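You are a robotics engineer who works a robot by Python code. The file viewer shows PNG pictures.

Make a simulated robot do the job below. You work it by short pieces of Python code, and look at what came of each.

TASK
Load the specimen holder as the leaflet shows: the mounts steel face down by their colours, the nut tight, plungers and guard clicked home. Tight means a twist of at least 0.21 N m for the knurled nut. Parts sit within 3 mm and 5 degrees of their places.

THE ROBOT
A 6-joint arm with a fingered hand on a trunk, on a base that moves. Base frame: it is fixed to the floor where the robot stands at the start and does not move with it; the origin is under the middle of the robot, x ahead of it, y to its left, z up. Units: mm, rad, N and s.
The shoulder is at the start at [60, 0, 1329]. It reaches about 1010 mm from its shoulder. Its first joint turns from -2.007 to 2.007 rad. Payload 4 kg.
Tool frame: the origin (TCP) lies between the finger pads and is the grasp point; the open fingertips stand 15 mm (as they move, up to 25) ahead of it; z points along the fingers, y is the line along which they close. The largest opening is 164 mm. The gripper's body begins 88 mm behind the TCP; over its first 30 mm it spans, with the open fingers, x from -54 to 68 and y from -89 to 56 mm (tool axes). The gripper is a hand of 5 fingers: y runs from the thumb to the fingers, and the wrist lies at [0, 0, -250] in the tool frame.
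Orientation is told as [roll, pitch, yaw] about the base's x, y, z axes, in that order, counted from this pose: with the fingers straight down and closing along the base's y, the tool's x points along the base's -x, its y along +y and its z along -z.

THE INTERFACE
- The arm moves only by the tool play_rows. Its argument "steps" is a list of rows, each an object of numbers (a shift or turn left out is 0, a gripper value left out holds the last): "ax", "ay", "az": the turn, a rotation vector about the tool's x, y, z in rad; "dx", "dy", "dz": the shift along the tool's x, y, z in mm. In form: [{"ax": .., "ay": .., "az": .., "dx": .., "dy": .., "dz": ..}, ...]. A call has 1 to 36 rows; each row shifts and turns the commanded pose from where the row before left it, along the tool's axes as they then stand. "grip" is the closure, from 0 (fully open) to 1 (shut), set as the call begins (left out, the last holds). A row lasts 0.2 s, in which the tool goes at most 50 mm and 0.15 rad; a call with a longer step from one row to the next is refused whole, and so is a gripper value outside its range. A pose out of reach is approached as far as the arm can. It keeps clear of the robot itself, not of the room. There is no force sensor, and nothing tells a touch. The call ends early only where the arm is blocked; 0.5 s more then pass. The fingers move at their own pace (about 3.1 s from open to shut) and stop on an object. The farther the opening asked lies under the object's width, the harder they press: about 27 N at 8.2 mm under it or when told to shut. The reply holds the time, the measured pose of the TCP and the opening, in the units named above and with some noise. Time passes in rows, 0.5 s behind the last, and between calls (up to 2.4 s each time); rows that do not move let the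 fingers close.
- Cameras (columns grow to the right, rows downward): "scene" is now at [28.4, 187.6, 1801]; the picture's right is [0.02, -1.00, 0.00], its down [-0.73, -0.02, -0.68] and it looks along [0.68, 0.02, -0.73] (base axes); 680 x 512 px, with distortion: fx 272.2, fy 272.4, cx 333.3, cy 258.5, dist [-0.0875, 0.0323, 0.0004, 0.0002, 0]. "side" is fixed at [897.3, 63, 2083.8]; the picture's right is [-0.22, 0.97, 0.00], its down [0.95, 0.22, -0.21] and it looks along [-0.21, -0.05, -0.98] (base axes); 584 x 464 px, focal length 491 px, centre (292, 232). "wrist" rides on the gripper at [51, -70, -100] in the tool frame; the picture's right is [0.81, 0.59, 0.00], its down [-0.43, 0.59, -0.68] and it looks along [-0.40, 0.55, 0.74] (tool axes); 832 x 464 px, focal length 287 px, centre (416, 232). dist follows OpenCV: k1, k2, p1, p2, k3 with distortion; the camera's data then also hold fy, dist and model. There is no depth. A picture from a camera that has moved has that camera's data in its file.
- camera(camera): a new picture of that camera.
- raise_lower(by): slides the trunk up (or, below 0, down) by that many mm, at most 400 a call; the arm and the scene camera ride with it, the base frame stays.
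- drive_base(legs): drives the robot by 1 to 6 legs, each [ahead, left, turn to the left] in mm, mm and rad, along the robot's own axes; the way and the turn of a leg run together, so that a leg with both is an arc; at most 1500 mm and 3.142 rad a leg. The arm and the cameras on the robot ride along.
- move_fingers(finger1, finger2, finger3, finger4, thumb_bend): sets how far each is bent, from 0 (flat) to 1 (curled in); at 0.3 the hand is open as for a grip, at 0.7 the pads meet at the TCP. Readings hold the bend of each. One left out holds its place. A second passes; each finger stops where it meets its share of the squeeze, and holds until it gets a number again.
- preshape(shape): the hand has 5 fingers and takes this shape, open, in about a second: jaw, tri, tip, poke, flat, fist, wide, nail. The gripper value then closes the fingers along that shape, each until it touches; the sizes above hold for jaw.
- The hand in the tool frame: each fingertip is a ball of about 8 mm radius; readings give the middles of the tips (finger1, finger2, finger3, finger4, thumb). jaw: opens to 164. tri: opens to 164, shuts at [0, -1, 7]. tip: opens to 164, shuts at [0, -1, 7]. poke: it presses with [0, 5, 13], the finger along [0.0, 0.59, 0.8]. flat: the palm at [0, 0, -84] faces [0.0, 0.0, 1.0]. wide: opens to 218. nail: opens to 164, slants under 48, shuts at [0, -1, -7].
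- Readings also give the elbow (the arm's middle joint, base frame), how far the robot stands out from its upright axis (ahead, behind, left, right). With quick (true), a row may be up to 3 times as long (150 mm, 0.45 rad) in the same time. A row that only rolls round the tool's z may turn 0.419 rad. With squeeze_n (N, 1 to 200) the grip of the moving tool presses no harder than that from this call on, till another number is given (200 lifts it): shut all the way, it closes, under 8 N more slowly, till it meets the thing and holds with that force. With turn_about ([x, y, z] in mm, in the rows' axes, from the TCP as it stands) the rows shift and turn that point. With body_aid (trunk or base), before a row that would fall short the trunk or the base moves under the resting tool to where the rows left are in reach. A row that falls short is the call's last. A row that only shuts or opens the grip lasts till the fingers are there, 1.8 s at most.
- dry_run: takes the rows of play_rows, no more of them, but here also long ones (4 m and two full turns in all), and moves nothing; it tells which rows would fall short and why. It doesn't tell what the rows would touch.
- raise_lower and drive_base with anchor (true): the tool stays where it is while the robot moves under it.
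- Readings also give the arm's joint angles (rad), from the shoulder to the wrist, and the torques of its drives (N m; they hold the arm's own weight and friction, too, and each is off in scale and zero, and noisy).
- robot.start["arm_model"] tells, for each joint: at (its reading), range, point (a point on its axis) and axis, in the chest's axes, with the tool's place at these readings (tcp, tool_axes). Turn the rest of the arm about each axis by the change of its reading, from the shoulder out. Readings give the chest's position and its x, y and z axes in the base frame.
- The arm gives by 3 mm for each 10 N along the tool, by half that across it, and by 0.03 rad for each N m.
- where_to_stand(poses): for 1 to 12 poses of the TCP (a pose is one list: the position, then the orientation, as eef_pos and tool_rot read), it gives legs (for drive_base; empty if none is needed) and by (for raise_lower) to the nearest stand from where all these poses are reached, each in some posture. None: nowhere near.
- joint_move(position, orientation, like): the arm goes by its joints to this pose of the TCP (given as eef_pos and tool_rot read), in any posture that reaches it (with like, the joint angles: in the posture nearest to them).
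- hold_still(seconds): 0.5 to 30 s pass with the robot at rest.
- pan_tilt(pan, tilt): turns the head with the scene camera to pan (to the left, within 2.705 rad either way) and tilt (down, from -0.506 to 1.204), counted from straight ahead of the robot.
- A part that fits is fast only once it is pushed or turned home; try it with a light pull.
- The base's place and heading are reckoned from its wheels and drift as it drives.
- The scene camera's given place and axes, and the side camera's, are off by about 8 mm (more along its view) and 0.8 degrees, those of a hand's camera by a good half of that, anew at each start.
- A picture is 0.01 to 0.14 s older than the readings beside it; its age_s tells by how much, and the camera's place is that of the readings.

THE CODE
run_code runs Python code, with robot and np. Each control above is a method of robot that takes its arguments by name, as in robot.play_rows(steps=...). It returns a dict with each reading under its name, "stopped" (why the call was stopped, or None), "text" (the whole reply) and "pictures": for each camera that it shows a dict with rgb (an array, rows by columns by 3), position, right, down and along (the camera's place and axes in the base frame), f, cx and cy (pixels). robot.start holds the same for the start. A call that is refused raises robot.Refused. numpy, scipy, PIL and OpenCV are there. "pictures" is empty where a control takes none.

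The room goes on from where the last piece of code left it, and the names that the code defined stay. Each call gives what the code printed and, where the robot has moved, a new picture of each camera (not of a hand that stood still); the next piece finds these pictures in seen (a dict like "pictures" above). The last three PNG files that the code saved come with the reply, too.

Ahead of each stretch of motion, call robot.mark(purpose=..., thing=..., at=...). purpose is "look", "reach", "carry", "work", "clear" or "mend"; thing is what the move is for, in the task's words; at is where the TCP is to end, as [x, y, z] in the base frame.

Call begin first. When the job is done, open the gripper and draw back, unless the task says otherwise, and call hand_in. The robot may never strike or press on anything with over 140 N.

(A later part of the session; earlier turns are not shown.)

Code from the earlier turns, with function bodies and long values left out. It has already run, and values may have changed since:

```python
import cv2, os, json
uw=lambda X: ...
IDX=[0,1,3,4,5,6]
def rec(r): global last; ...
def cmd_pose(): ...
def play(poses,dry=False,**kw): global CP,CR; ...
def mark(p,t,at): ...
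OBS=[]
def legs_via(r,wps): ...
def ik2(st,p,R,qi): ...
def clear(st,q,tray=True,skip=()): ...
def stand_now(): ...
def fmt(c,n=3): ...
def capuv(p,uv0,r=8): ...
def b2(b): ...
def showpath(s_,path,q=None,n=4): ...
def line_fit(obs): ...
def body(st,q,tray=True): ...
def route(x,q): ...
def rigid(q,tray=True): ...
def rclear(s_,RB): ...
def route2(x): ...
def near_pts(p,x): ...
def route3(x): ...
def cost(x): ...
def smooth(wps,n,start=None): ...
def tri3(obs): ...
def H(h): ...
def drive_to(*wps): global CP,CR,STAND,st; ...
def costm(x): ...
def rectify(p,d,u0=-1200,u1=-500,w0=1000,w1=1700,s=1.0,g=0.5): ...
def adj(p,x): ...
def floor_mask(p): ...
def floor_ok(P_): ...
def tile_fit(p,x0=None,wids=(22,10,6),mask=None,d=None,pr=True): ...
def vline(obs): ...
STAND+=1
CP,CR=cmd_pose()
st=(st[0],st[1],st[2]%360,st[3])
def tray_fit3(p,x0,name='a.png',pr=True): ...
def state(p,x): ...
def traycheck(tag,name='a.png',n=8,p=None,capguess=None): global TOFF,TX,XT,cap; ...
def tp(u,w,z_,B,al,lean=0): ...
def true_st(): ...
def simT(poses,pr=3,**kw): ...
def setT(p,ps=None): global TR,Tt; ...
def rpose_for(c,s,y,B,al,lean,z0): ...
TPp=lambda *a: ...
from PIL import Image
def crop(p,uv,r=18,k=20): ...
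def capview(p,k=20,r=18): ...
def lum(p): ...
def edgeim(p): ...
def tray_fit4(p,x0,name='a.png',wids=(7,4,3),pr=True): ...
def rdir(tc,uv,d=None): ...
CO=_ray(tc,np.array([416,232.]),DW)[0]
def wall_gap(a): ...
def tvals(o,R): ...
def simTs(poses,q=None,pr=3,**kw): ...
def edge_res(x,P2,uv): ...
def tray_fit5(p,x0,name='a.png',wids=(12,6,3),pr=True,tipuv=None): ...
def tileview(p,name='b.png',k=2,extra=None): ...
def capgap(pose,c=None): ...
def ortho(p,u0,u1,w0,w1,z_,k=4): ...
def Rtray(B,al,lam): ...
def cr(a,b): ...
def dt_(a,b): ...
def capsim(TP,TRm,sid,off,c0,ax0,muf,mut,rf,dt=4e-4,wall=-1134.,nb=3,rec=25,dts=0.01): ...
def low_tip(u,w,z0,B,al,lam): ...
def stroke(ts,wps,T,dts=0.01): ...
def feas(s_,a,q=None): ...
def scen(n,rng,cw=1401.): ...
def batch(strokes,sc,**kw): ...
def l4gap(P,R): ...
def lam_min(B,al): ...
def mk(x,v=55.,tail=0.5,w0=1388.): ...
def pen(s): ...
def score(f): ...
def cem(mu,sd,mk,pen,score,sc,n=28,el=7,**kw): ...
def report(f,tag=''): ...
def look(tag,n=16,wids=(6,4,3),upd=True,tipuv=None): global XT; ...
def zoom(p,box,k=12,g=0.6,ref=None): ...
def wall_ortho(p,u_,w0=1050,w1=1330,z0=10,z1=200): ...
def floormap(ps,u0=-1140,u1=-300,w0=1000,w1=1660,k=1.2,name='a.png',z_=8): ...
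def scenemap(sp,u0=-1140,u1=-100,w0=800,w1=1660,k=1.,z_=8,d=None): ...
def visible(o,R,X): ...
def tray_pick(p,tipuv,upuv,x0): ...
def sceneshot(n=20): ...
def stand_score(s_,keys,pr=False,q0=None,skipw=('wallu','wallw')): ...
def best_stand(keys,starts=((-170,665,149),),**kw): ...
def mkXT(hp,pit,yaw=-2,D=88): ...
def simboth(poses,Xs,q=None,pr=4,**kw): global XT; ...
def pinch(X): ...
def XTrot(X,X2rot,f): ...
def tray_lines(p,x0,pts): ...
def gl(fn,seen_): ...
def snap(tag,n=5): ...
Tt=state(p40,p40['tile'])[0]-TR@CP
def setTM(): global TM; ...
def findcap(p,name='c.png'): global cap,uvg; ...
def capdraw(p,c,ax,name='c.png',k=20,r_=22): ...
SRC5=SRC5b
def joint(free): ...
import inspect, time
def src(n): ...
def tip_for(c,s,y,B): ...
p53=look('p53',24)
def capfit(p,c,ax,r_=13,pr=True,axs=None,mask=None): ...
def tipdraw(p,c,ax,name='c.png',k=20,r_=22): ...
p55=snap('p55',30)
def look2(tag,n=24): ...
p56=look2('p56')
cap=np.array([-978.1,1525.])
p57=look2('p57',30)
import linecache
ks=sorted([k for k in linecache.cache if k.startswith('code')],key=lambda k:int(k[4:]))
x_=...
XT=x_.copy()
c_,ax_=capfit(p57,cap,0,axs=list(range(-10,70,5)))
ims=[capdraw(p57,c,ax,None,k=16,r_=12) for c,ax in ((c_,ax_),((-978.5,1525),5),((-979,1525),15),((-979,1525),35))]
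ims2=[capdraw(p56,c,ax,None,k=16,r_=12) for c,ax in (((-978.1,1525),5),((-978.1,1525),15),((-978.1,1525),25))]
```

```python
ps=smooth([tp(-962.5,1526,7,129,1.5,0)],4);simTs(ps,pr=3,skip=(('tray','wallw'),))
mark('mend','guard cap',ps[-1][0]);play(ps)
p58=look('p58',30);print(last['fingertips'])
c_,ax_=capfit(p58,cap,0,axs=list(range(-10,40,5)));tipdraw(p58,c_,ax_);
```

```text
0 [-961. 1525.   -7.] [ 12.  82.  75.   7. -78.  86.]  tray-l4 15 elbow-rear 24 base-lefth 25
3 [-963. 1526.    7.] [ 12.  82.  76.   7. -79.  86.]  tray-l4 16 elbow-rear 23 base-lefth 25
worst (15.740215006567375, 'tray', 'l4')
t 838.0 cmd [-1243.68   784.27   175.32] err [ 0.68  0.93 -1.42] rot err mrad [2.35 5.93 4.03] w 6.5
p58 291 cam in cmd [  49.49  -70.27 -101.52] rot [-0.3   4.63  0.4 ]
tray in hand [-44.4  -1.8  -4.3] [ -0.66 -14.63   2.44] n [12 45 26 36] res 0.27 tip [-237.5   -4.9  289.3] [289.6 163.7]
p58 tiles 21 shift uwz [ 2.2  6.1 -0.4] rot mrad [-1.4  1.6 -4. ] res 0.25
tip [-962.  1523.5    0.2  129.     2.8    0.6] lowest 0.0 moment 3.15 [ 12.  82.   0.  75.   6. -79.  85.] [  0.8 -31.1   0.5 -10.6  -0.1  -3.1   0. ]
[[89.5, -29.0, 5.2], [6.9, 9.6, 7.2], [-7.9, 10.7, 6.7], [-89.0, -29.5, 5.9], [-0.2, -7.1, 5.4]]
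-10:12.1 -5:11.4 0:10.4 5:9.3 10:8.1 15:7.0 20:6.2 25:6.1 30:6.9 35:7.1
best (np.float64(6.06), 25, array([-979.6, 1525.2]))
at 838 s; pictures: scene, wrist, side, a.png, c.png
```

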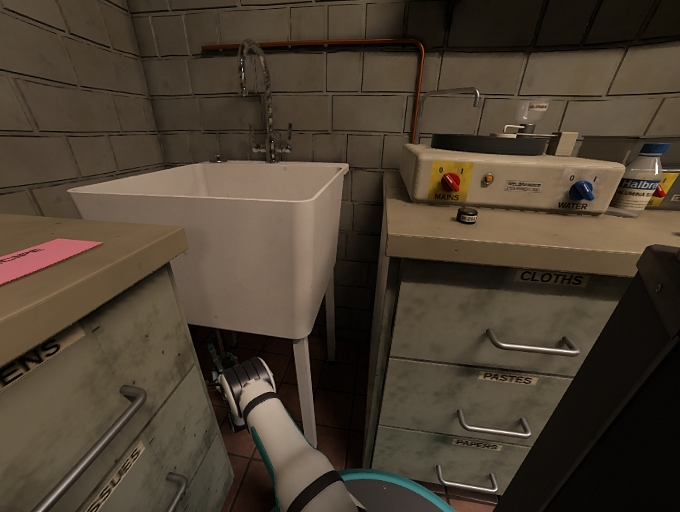

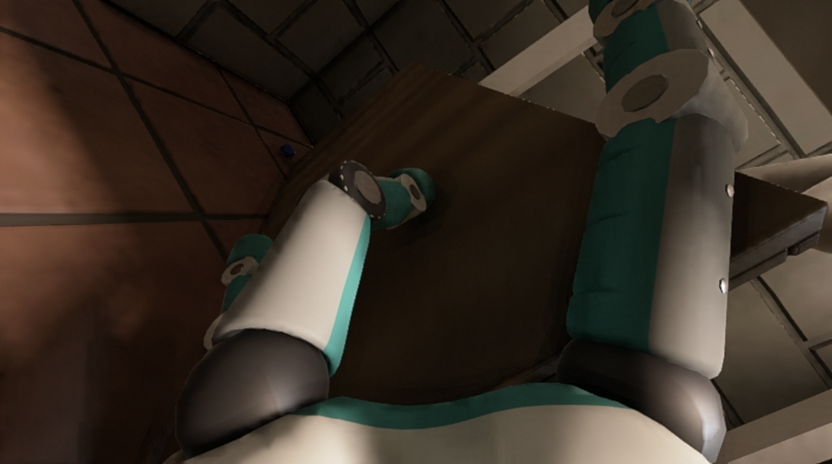

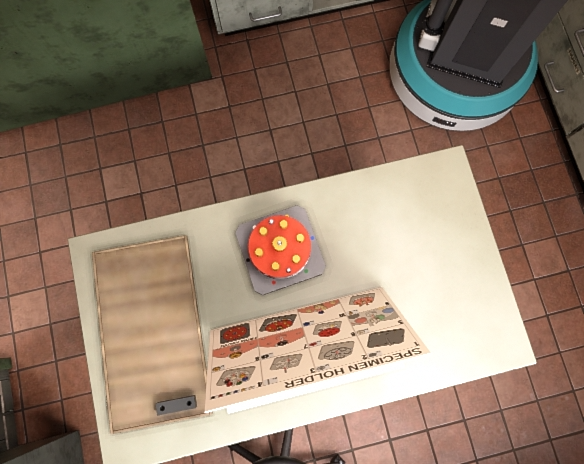

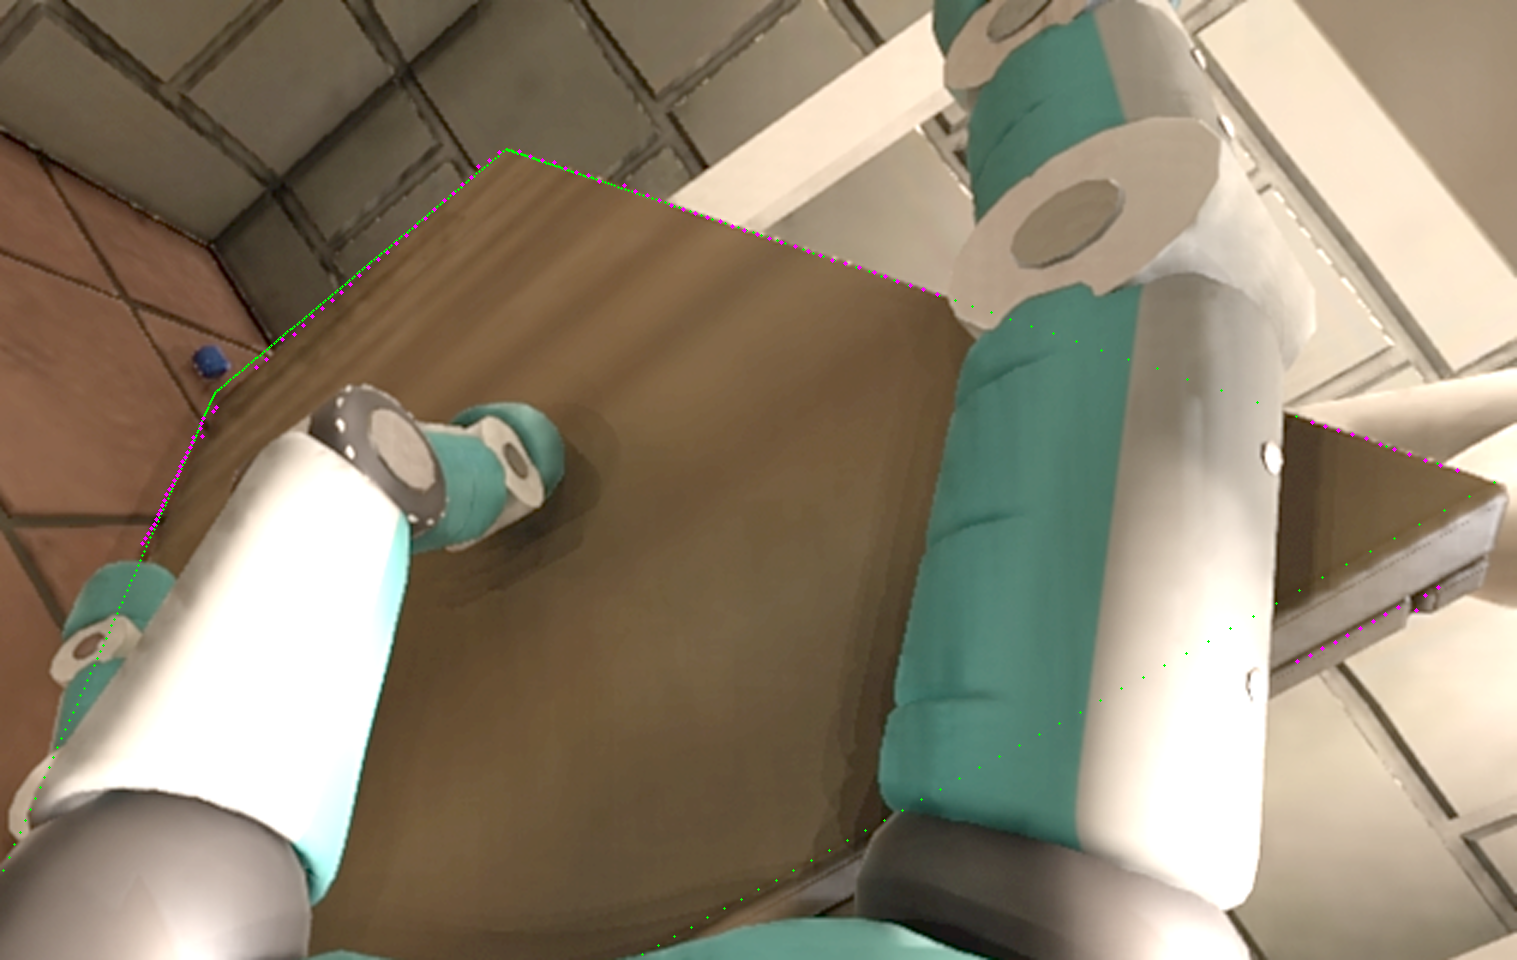

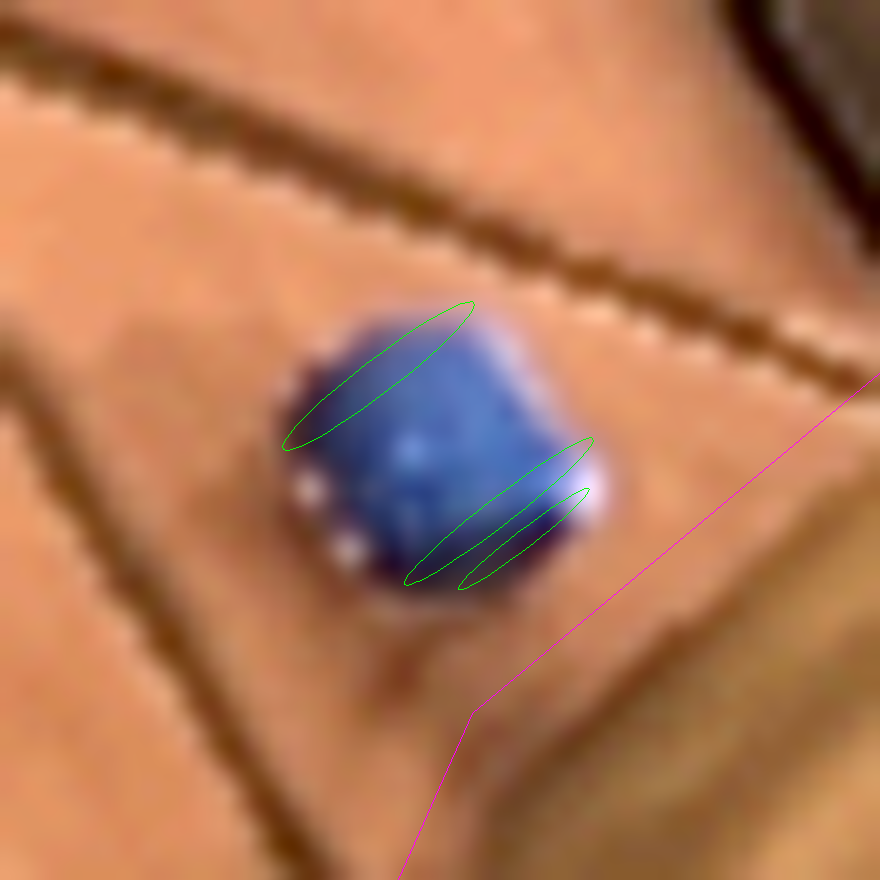

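```python
def chroma(p):
    f=cv2.GaussianBlur(p['rgb'].astype(np.float32),(0,0),0.6)+1
    return np.log(f[:,:,1]/f[:,:,0]),np.log(f[:,:,2]/f[:,:,0]),np.log(f.sum(2))
ims=[]
for p in (p55,p58):
    row=[]
    for g in chroma(p):
        a=g[110:230,250:370];lo_,hi_=np.percentile(a,[8,80]);row.append(cv2.resize(np.clip((a-lo_)/(hi_-lo_)*255,0,255).astype(np.uint8),None,fx=4.5,fy=4.5,interpolation=cv2.INTER_CUBIC))
    ims.append(np.hstack(row))
Image.fromarray(np.vstack(ims)).save('a.png');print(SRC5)
```

```text
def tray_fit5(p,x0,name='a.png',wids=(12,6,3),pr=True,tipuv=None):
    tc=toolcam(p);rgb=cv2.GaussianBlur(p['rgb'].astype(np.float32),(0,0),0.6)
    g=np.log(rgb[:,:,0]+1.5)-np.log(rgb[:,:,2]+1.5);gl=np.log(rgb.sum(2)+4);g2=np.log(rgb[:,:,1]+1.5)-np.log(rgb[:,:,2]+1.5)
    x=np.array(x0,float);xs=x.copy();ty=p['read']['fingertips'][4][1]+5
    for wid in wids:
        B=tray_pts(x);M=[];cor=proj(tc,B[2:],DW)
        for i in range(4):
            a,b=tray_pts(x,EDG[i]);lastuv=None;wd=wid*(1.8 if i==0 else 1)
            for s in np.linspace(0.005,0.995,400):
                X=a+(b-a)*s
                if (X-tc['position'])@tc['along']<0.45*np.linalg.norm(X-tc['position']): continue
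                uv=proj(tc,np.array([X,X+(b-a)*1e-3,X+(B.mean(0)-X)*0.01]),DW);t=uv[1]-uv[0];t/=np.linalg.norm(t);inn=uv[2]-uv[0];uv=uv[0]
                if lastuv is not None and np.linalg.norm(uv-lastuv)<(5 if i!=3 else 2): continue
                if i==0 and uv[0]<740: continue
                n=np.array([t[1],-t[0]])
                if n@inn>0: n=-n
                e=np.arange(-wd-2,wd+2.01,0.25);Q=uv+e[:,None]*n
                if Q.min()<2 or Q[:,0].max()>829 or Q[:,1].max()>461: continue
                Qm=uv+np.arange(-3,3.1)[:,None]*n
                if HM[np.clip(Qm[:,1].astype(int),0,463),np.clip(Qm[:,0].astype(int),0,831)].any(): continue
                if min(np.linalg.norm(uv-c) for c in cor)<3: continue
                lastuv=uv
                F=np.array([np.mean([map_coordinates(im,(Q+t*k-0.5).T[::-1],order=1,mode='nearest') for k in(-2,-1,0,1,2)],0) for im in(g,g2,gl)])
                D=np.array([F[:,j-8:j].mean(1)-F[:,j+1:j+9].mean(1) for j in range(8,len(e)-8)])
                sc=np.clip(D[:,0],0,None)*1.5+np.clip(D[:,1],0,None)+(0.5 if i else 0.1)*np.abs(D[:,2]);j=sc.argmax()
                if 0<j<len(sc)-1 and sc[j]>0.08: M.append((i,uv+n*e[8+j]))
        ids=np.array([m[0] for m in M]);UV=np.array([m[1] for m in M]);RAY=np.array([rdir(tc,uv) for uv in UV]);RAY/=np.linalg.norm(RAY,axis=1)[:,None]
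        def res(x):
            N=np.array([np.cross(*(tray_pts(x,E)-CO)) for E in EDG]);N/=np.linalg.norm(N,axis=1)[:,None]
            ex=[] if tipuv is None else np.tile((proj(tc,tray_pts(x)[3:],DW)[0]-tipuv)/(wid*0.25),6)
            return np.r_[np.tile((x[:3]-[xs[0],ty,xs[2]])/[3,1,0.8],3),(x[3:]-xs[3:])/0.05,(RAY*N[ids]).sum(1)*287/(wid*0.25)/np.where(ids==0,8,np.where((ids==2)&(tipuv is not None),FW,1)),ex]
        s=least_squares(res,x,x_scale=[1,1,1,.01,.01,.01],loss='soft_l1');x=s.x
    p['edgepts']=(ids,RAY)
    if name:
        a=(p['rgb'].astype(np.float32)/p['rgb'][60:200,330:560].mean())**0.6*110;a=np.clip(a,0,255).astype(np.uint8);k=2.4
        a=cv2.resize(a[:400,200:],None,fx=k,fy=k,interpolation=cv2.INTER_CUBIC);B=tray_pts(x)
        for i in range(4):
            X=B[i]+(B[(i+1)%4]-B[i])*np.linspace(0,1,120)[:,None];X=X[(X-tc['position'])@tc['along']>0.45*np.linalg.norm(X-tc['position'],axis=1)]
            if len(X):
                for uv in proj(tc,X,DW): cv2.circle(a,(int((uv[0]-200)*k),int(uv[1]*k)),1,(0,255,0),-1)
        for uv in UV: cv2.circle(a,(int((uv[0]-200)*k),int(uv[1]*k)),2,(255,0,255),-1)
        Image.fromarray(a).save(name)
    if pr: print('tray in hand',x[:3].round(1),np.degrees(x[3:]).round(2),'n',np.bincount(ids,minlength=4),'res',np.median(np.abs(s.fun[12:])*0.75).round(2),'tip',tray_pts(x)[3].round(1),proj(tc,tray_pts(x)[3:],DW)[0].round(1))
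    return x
at 838 s; pictures: a.png
```

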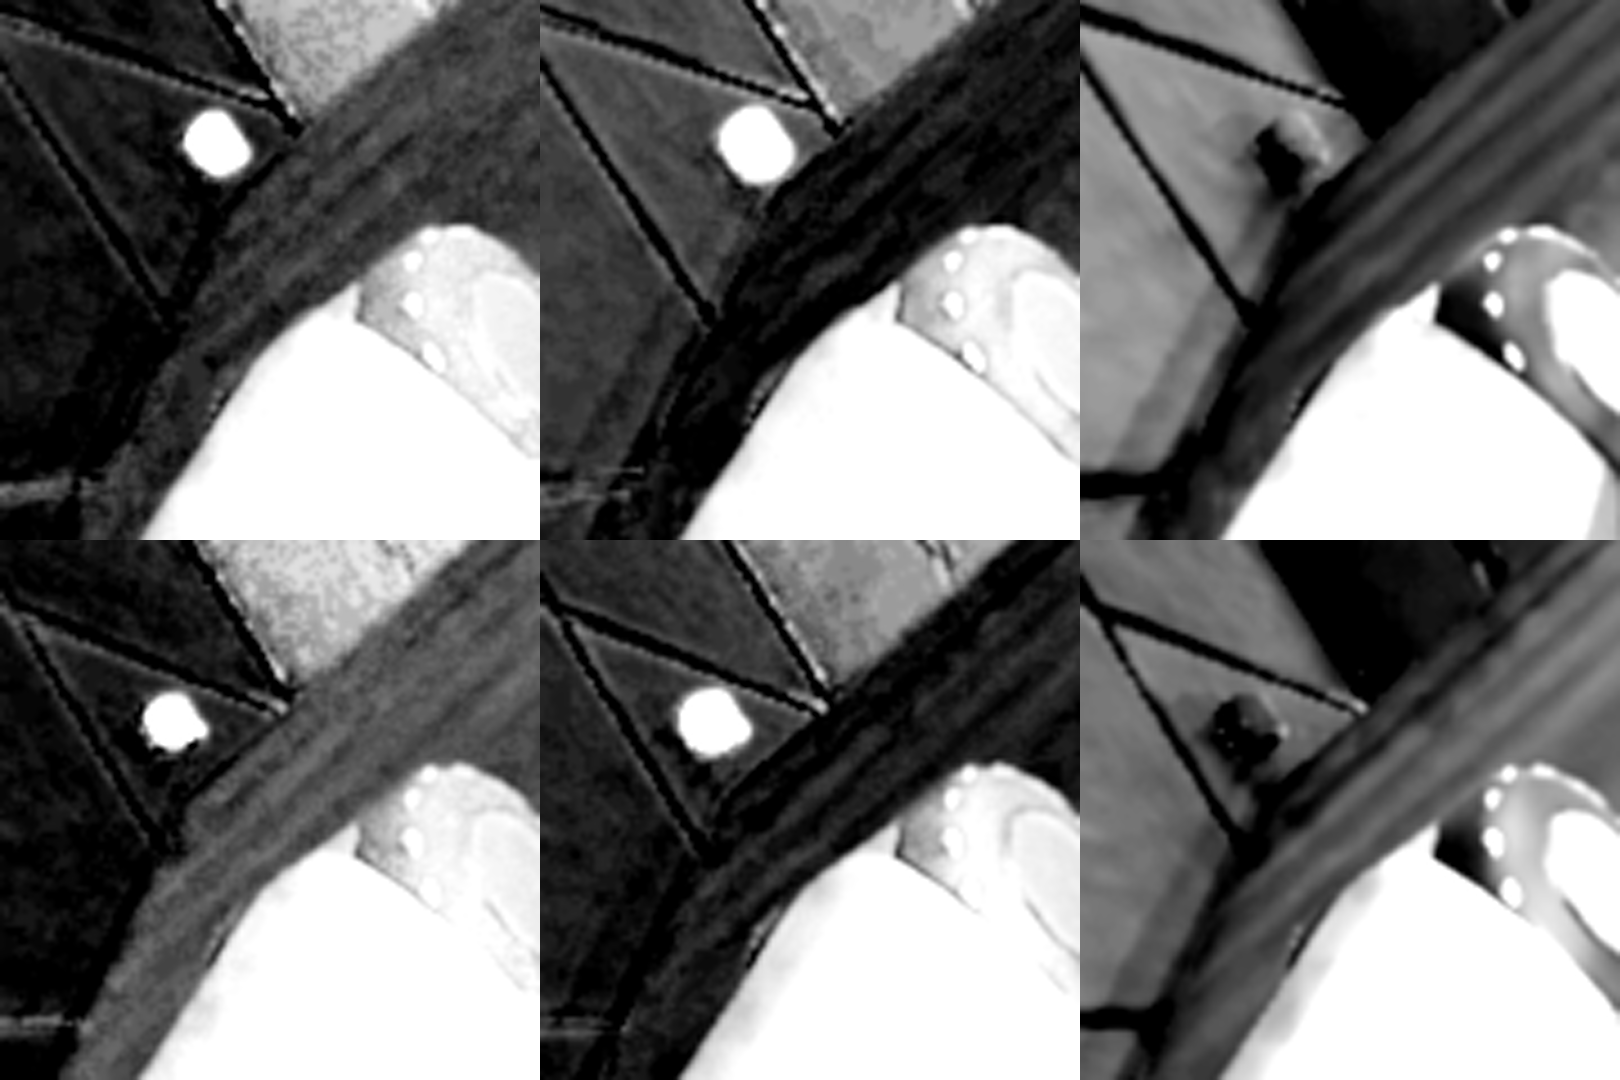

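```python
SRC6=SRC5.replace('def tray_fit5','def tray_fit6').replace("[xs[0],ty,xs[2]])/[3,1,0.8]","[xs[0],ty,xs[2]])/[6,1.2,8]");exec(SRC6)
x_=tray_fit6(p53,p53['XT'],wids=(4,3),name=None);print(pinch(x_))
x_=tray_fit6(p58,p58['XT'],wids=(6,4,3));print(pinch(x_))
a=zoom(p58,(700,150,832,310),6,0.6);Image.fromarray(a).save('b.png')
```

```text
tray in hand [-42.2  -3.9  -4.9] [ -0.7  -10.73   1.11] n [13 46 30 39] res 0.17 tip [-215.4   -2.8  301.1] [302.4 153. ]
(np.float64(156.96075528341427), np.float64(87.94304616777858))
tray in hand [-44.7  -1.9  -4.7] [ -0.68 -14.61   2.27] n [13 46 27 39] res 0.38 tip [-237.7   -4.4  288.9] [289.7 164. ]
(np.float64(158.95315466799957), np.float64(84.26633771705802))
at 838 s; pictures: a.png, b.png
```

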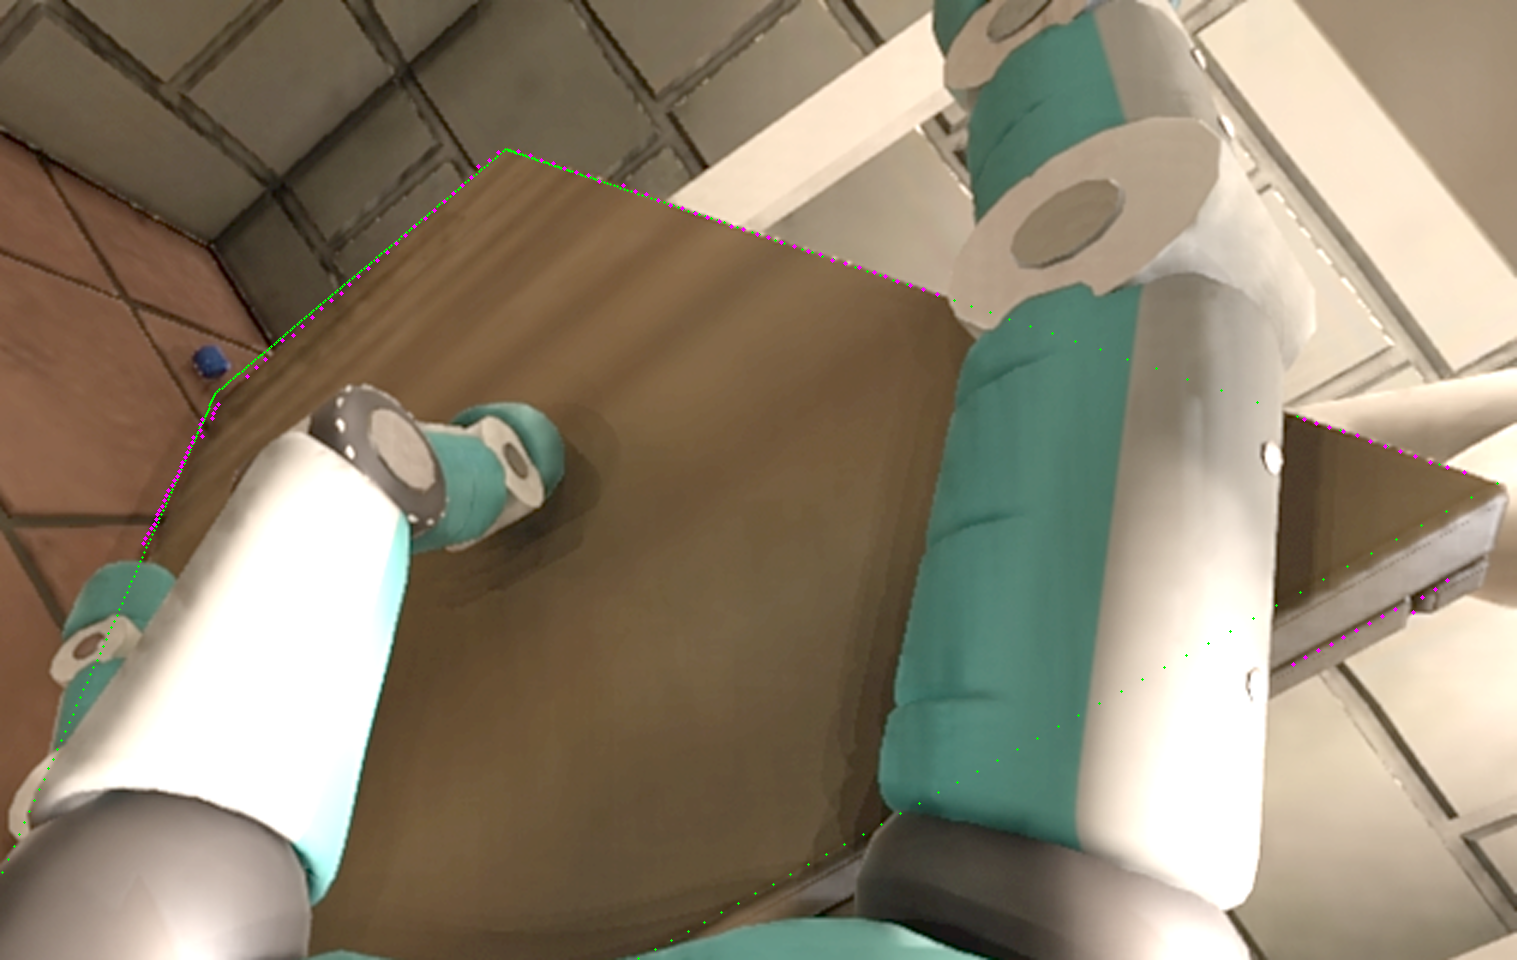

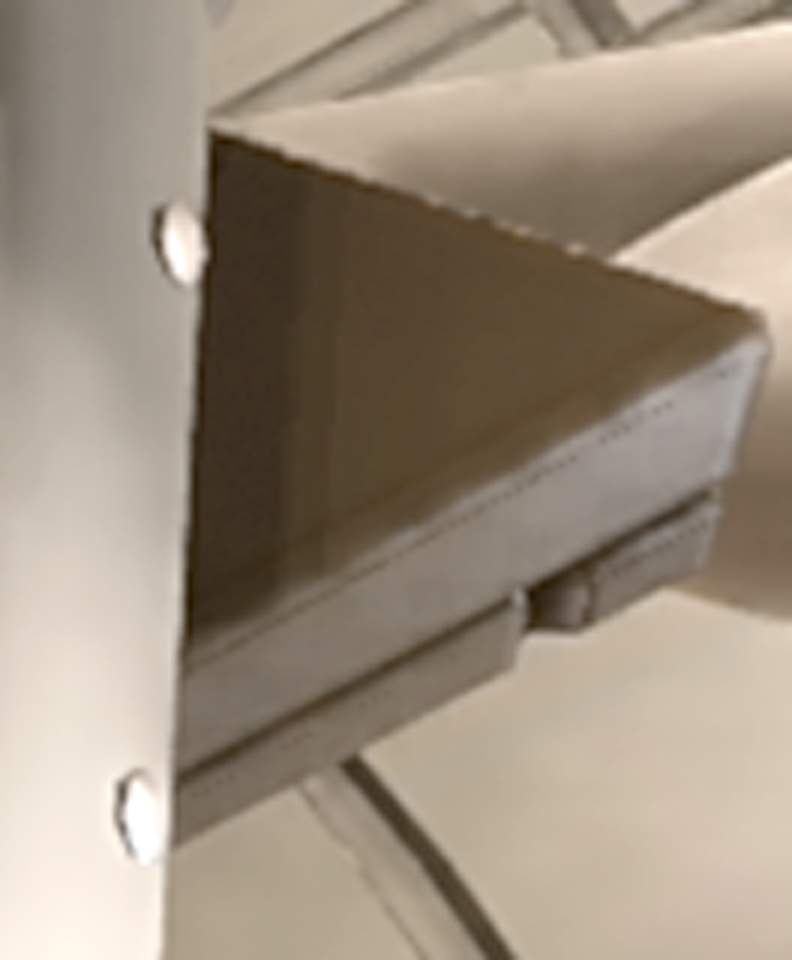

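```python
XT=x_.copy();XT[4]=np.radians(-15.2);qn=np.array(last['joint angles'])
t0=time.time()
for Bp in (129,132):
  for Bs,wend in ((144,1420),(148,1400)):
    keys=[(-963,1526,4,Bp,2,0),(-985,1524,4,Bp,2,0),(-990,1530,4,Bs-4,2,0),(-990,wend,4,Bs,2,0)]
    r=best_stand(keys,starts=((-100,610,149),));print(Bp,Bs,wend,r)
    stand_score(r[1],keys,True)
print(time.time()-t0)
```

```text
129 144 1420 ((17, 'tray', 'l4'), (-93.0, 611.0, 149.0, 471.5))
[-963 1526    4  129    2    0] [ 13.  94.  48.   6. -65.  84.] e0 tray-l4 16 fore-rear 30 fore0-rear 30
[-985 1524    4  129    2    0] [ 12.  97.  41.   8. -62.  82.] e0 fore-rear 17 fore0-rear 19 tray-l4 38
[-990 1530    4  140    2    0] [ 21. 101.  33. -15. -58.  99.] e0 tray-l4 22 fore0-l1 34 fore-l1 35
[-990 1420    4  144    2    0] [ 19.  87.  65. -15. -76.  95.] e0 base-lefth 54 fore0-l1 58 fore-l1 59
129 148 1400 ((12, 'fore', 'l1'), (-108.0, 601.0, 148.0, 471.5))
[-963 1526    4  129    2    0] [ 14.  93.  50.   5. -66.  85.] e0 tray-l4 16 fore0-rear 25 fore-rear 26
[-985 1524    4  129    2    0] [ 12.  96.  43.   6. -63.  83.] e0 fore-rear 13 fore0-rear 13 tray-l4 38
[-990 1530    4  144    2    0] [ 25. 106.  23. -26. -56. 108.] e0 fore-l1 11 tray-l4 14 fore0-l1 17
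[-990 1400    4  148    2    0] [ 22.  86.  66. -23. -78.  98.] e0 fore-l1 41 fore0-l1 43 wrist-floor 63
132 144 1420 ((14, 'tray', 'l4'), (-100.0, 610.0, 149.0, 471.5))
[-963 1526    4  132    2    0] [ 16.  93.  50.  -0. -66.  88.] e0 tray-l4 13 fore0-rear 49 fore-rear 51
[-985 1524    4  132    2    0] [ 15.  95.  44.   1. -63.  87.] e0 tray-l4 35 fore0-rear 36 fore-rear 38
[-990 1530    4  140    2    0] [ 22.  99.  36. -16. -60.  99.] e0 tray-l4 22 fore0-l1 35 fore-l1 36
[-990 1420    4  144    2    0] [ 19.  86.  66. -15. -76.  95.] e0 base-lefth 57 fore0-l1 59 fore-l1 60
132 148 1400 ((10, 'fore', 'l1'), (-104.0, 605.0, 149.0, 471.5))
[-963 1526    4  132    2    0] [ 17.  93.  50.  -1. -66.  88.] e0 tray-l4 13 fore0-rear 47 fore-rear 50
[-985 1524    4  132    2    0] [ 15.  96.  44.   1. -63.  87.] e0 fore0-rear 35 tray-l4 35 fore-rear 37
[-990 1530    4  144    2    0] [ 26. 105.  24. -26. -56. 108.] e0 fore-l1 10 tray-l4 14 fore0-l1 15
[-990 1400    4  148    2    0] [ 22.  86.  66. -22. -78.  98.] e0 fore-l1 40 fore0-l1 42 base-lefth 63
17.534040689468384
at 838 s; pictures: none, as the robot has not moved
```

```python
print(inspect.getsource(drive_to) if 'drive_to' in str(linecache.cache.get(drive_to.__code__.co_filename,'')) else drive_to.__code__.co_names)
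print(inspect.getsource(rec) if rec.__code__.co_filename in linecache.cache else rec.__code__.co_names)
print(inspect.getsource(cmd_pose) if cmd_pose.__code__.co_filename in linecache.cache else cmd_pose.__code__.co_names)
ps=smooth([tp(-963,1526,32,130,3,0)],4);simTs(ps,pr=3,skip=(('tray','wallw'),))
mark('mend','guard cap',ps[-1][0]);play(ps)
tray_fit5_old=tray_fit5;tray_fit5=tray_fit6
p59=look('p59',16);print(last['fingertips'],pinch(XT))
```

```text
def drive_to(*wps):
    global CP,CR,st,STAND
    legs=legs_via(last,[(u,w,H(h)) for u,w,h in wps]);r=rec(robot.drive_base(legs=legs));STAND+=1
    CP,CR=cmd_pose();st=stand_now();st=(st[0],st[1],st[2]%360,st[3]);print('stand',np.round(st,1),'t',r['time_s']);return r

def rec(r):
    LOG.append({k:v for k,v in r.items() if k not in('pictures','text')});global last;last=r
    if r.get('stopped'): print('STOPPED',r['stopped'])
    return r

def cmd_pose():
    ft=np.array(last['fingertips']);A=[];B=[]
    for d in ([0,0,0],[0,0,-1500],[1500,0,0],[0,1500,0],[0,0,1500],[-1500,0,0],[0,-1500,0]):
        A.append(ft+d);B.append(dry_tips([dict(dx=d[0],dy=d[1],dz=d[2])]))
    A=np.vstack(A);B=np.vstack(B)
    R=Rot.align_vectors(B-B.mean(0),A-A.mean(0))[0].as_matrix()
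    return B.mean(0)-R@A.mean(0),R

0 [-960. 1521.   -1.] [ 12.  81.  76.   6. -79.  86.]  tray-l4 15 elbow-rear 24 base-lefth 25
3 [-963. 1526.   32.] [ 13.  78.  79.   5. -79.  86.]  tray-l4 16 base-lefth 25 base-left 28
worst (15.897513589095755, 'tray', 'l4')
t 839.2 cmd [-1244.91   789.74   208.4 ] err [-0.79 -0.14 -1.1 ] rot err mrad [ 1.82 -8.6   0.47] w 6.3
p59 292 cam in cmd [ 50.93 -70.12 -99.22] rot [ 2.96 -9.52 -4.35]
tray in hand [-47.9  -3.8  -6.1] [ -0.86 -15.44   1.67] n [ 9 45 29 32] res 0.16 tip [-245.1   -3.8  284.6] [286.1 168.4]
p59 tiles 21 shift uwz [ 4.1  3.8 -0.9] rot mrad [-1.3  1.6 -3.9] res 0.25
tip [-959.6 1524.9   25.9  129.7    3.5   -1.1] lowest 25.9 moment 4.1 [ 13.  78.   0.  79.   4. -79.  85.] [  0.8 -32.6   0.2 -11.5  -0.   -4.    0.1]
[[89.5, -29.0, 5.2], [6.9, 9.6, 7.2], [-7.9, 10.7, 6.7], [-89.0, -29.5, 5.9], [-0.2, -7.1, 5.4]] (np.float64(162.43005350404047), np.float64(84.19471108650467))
at 839 s; pictures: scene, wrist, side, a.png
```

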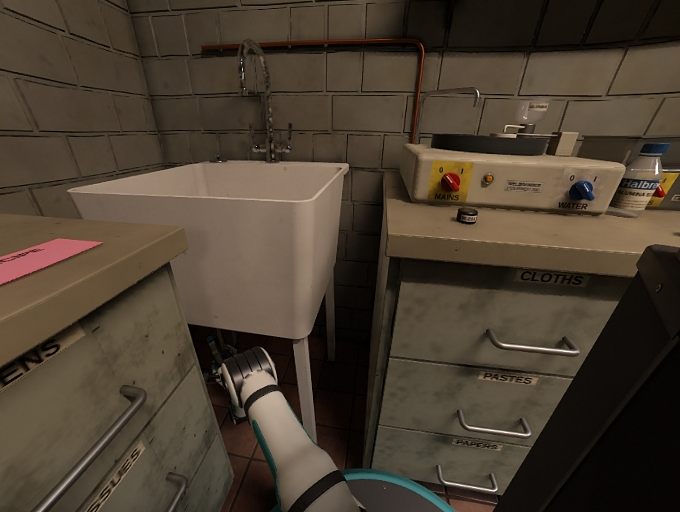

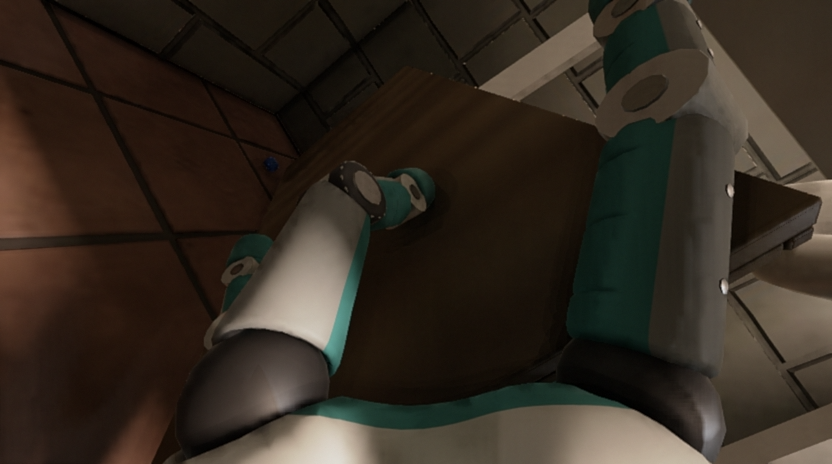

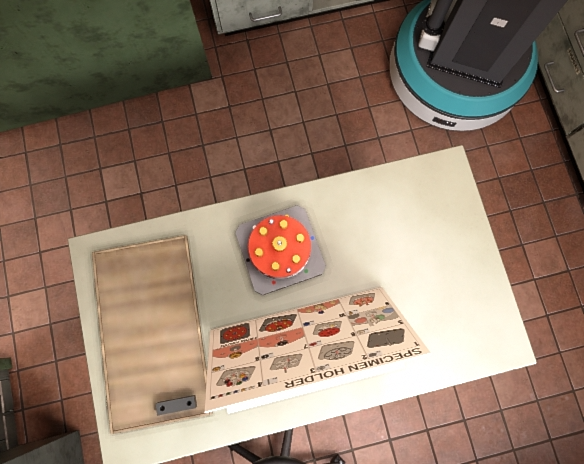

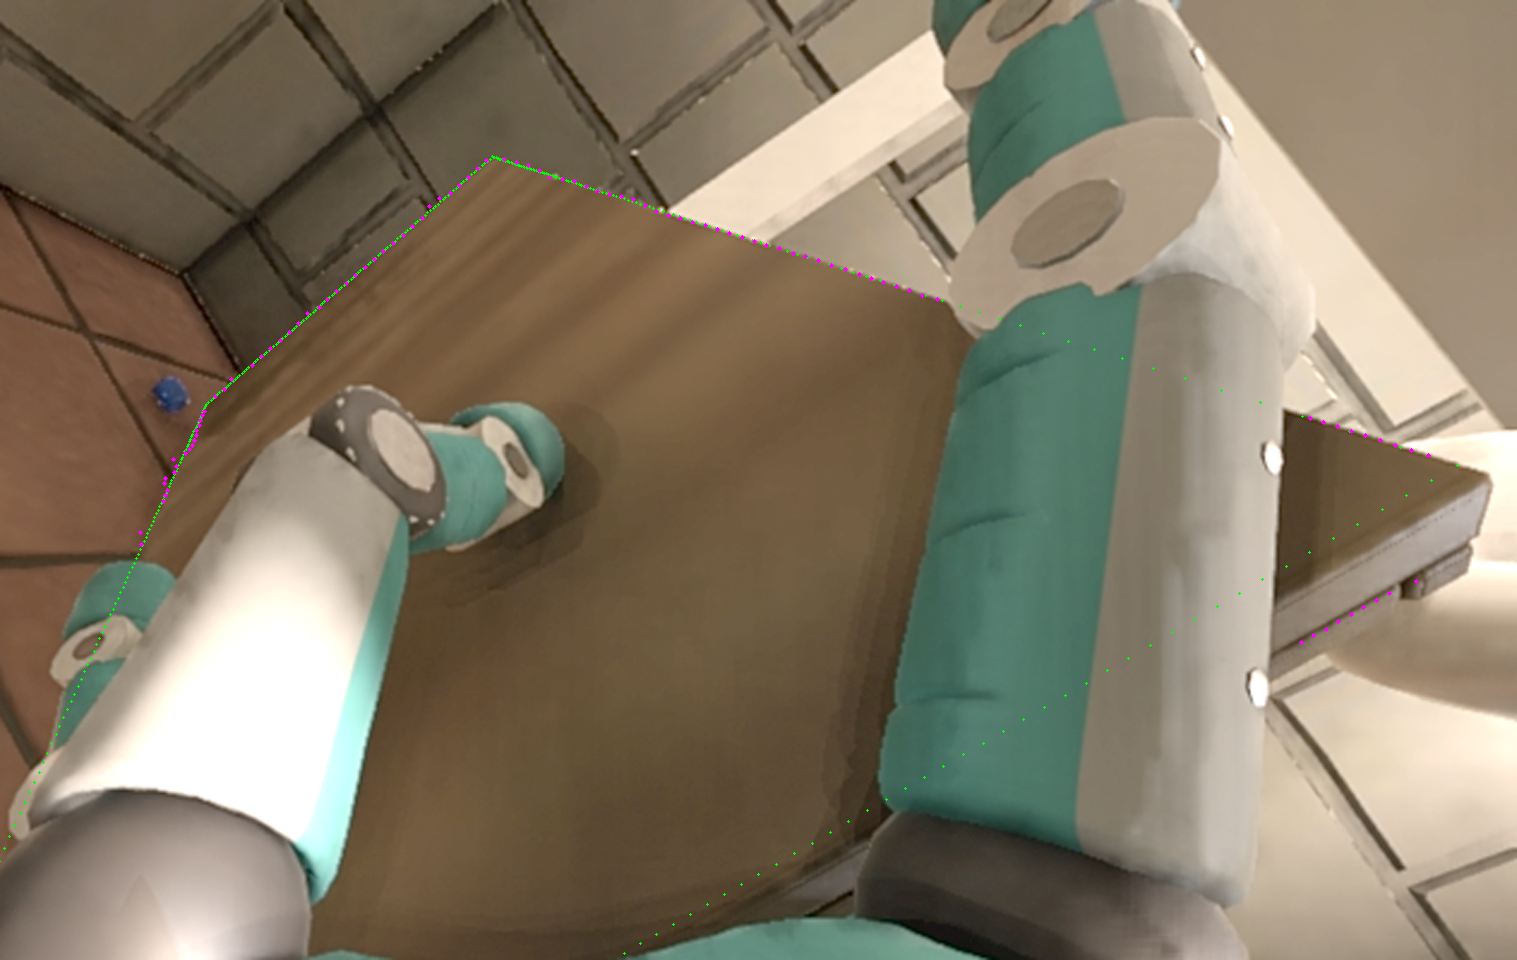

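```python
setT(p59);ts_=true_st();print(np.round(ts_,1),np.round(st,1))
goal=(-100-(ts_[0]-st[0]),610-(ts_[1]-st[1]),st[2])
o_,R_=TR@CP+Tt,TR@CR;q_=np.array(last['joint angles'])
for f in (0.25,0.5,0.75,1):
    s_=(ts_[0]+f*(-100-ts_[0]),ts_[1]+f*(610-ts_[1]),ts_[2],ts_[3]);q_,e=ik2(s_,o_,R_,q_);print(np.degrees(q_[IDX]).round(0),fmt(clear(s_,q_)))
def drive_anchor(*wps):
    global CP,CR,st,STAND
    legs=legs_via(last,[(u,w,H(h)) for u,w,h in wps]);print(np.round(legs,2));r=rec(robot.drive_base(legs=legs,anchor=True));STAND+=1
    CP,CR=cmd_pose();st=stand_now();st=(st[0],st[1],st[2]%360,st[3]);print('stand',np.round(st,1),'t',r['time_s']);return r
mark('mend','guard cap',CP);r=drive_anchor(goal)
p60=look('p60',24);c_,ax_=capfit(p60,cap,0,axs=list(range(-10,40,5)));tipdraw(p60,c_,ax_);
```

```text
[-149.8  671.3  148.8  471.9] [-150.2  667.1  148.9  471.9]
[ 14.  79.  75.   4. -76.  85.] tray-l4 14 fore0-rear 32 base-lefth 37
[ 14.  81.  70.   4. -73.  85.] tray-l4 14 fore0-rear 31 fore-rear 35
[ 14.  83.  64.   4. -69.  85.] tray-l4 14 fore0-rear 31 fore-rear 35
[ 14.  86.  58.   4. -66.  85.] tray-l4 14 fore0-rear 33 fore-rear 36
[[-72.65  27.47   0.  ]]
stand [-103.   606.9  148.7  471.1] t 841.3
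p60 293 cam in cmd [  50.91  -69.72 -100.1 ] rot [-1.49 -3.35  0.71]
tray in hand [-47.9  -4.1  -5.9] [ -0.73 -15.57   2.1 ] n [10 45 30 35] res 0.18 tip [-245.8   -6.   284.4] [284.5 167.7]
p60 tiles 21 shift uwz [ 4.6  4.2 -1.3] rot mrad [-1.4  1.4 -3.6] res 0.27
tip [-963.2 1523.9   25.2  129.8    3.3   -0.3] lowest 25.2 moment 3.96 [ 14.  87.   0.  56.   4. -66.  85.] [  2.2 -36.2   1.  -13.3  -0.2  -3.9   0. ]
-10:9.2 -5:8.7 0:8.0 5:7.2 10:6.3 15:5.7 20:5.3 25:5.5 30:6.6 35:7.0
best (np.float64(5.3), 20, array([-977.7, 1523.8]))
at 841 s; pictures: scene, wrist, side, a.png, c.png
```

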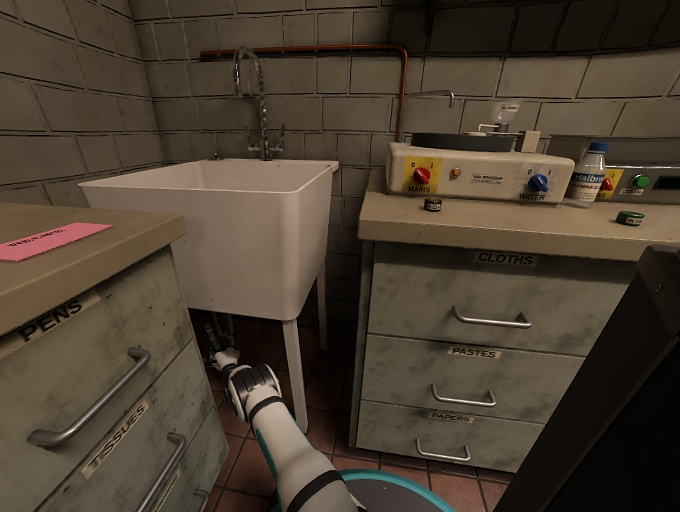

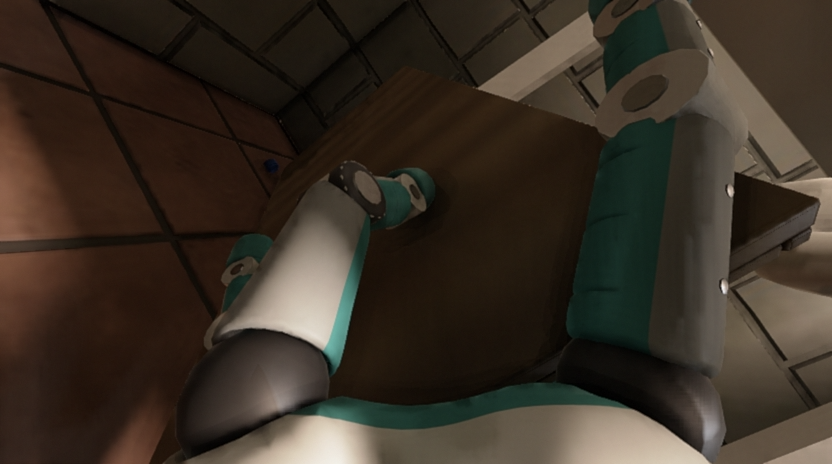

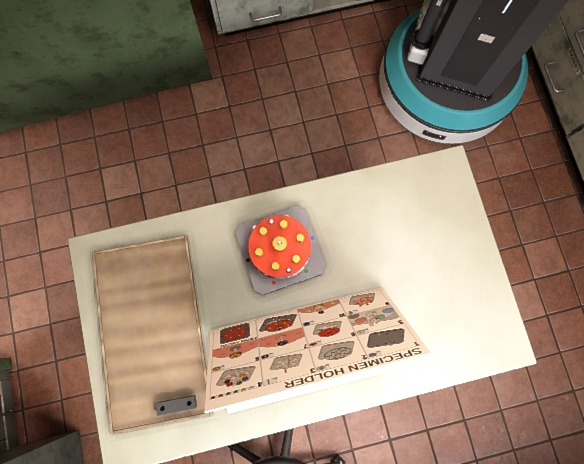

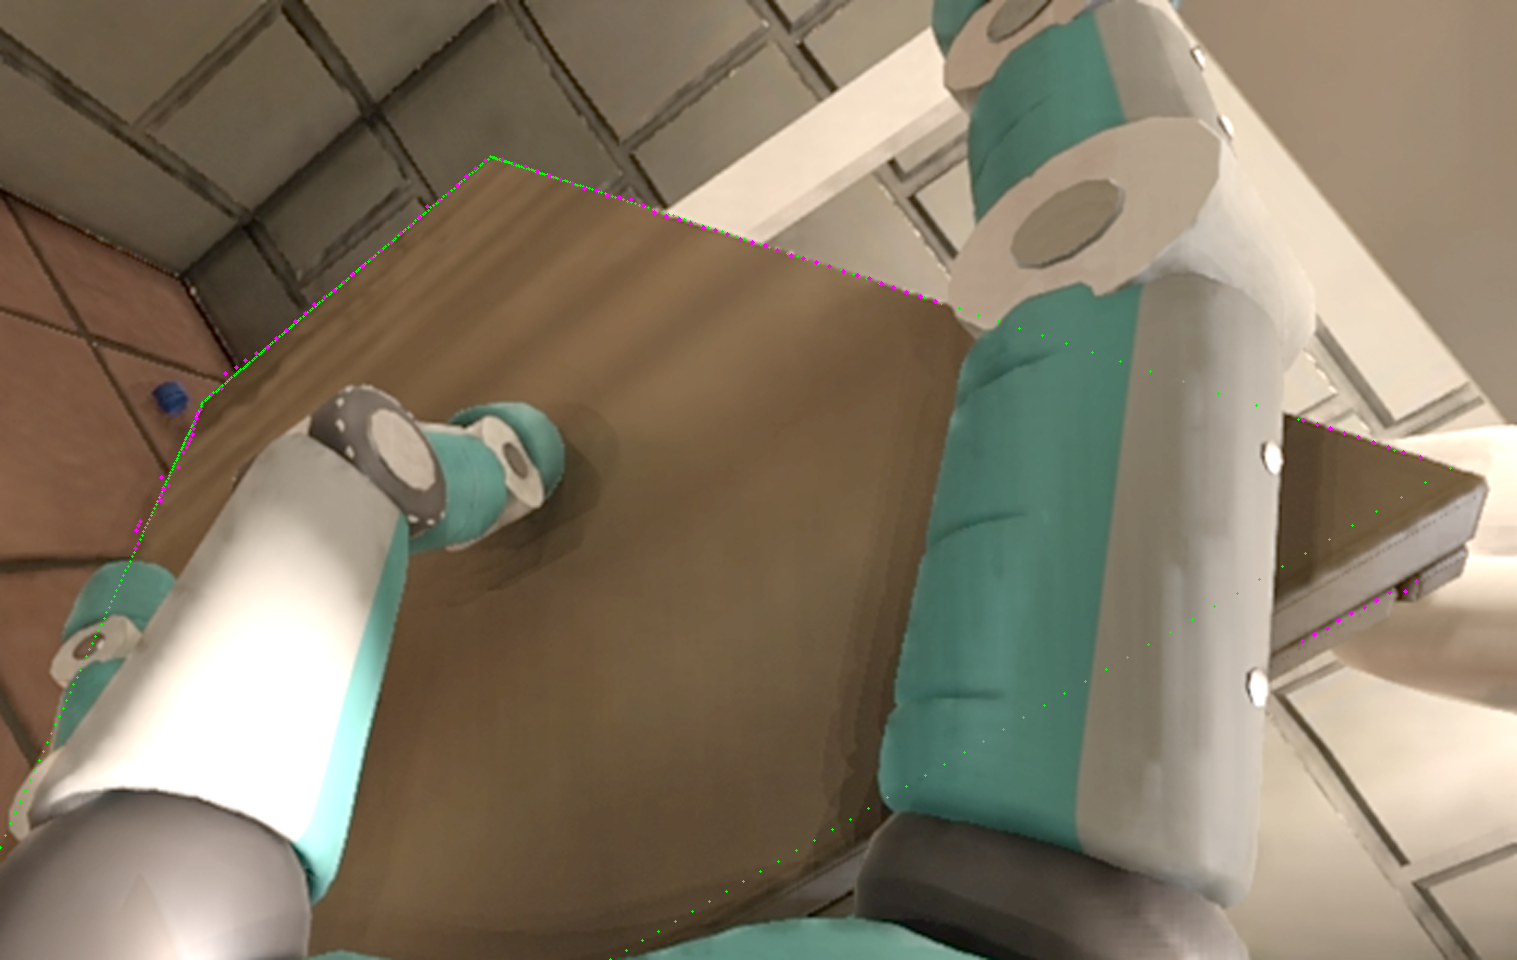

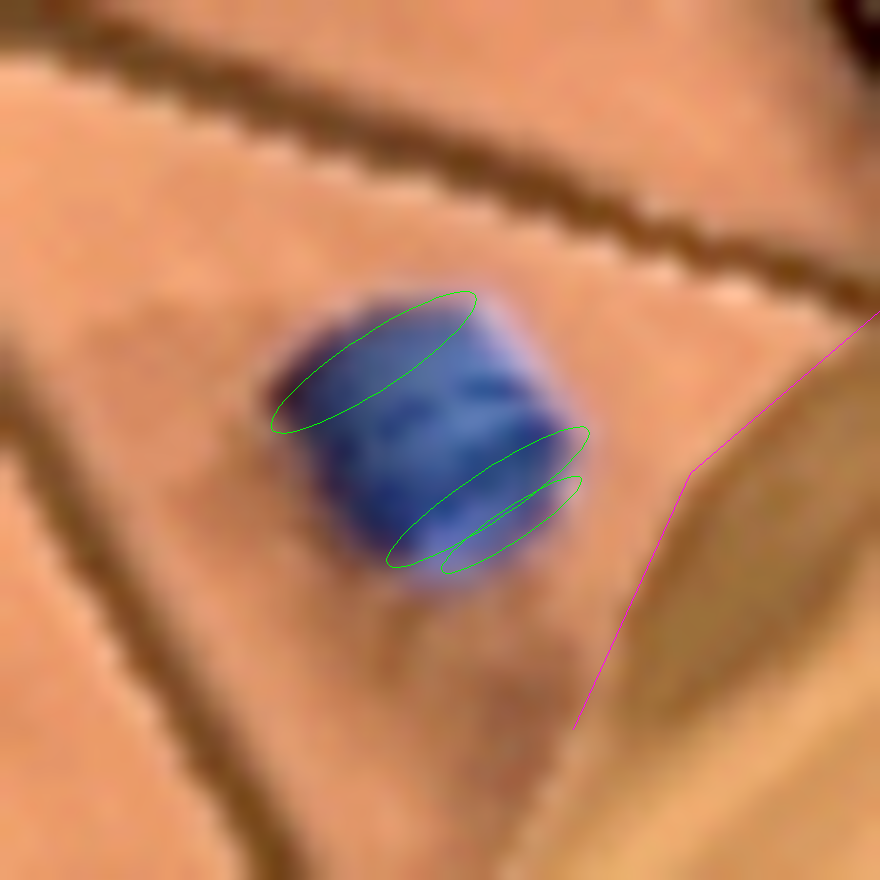

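```python
setT(p60);cap=np.array([-978,1524.4])
ps=smooth([tp(-964.3,1528.2,5.5,130,3.0,0)],4);simTs(ps,pr=3,skip=(('tray','wallw'),))
mark('mend','guard cap',ps[-1][0]);play(ps)
XT[4]-=np.radians(0.1)
p61=look2('p61',30)
c_,ax_=capfit(p61,cap,0,axs=list(range(-5,35,5)));tipdraw(p61,c_,ax_);
x_=tray_fit6(p61,XT,wids=(3,),name=None)
```

```text
0 [-963. 1525.   22.] [ 14.  87.  56.   4. -66.  85.]  tray-l4 17 fore0-rear 33 fore-rear 35
3 [-964. 1528.    6.] [ 14.  91.  51.   3. -65.  86.]  tray-l4 17 fore0-rear 36 fore-rear 38
worst (17.08858200701145, 'tray', 'l4')
t 843.2 cmd [-1248.46   793.48   185.56] err [-0.84 -1.68 -1.66] rot err mrad [-0.21 -6.49 -2.6 ] w 6.8
p61 294 cam in cmd [  50.85  -70.26 -100.89] rot [-3.78 -8.31 -3.17]
p61 tiles 20 shift uwz [ 2.9  4.1 -0.8] rot mrad [-1.4  1.8 -3. ] res 0.33
tip [-963.8 1527.4    3.4  129.8    3.4   -0.2] moment 3.89 [ 14.  91.   0.  51.   3. -65.  85.]
-5:8.5 0:7.9 5:7.4 10:6.9 15:6.6 20:6.8 25:7.6 30:9.3
best (np.float64(6.62), 15, array([-978.7, 1524.5]))
tray in hand [-46.   -3.2  -6.3] [ -0.7  -16.2    2.59] n [10 36 29 38] res 0.39 tip [-246.9   -6.7  281.8] [283.1 168.6]
at 843 s; pictures: scene, wrist, side, c.png
```

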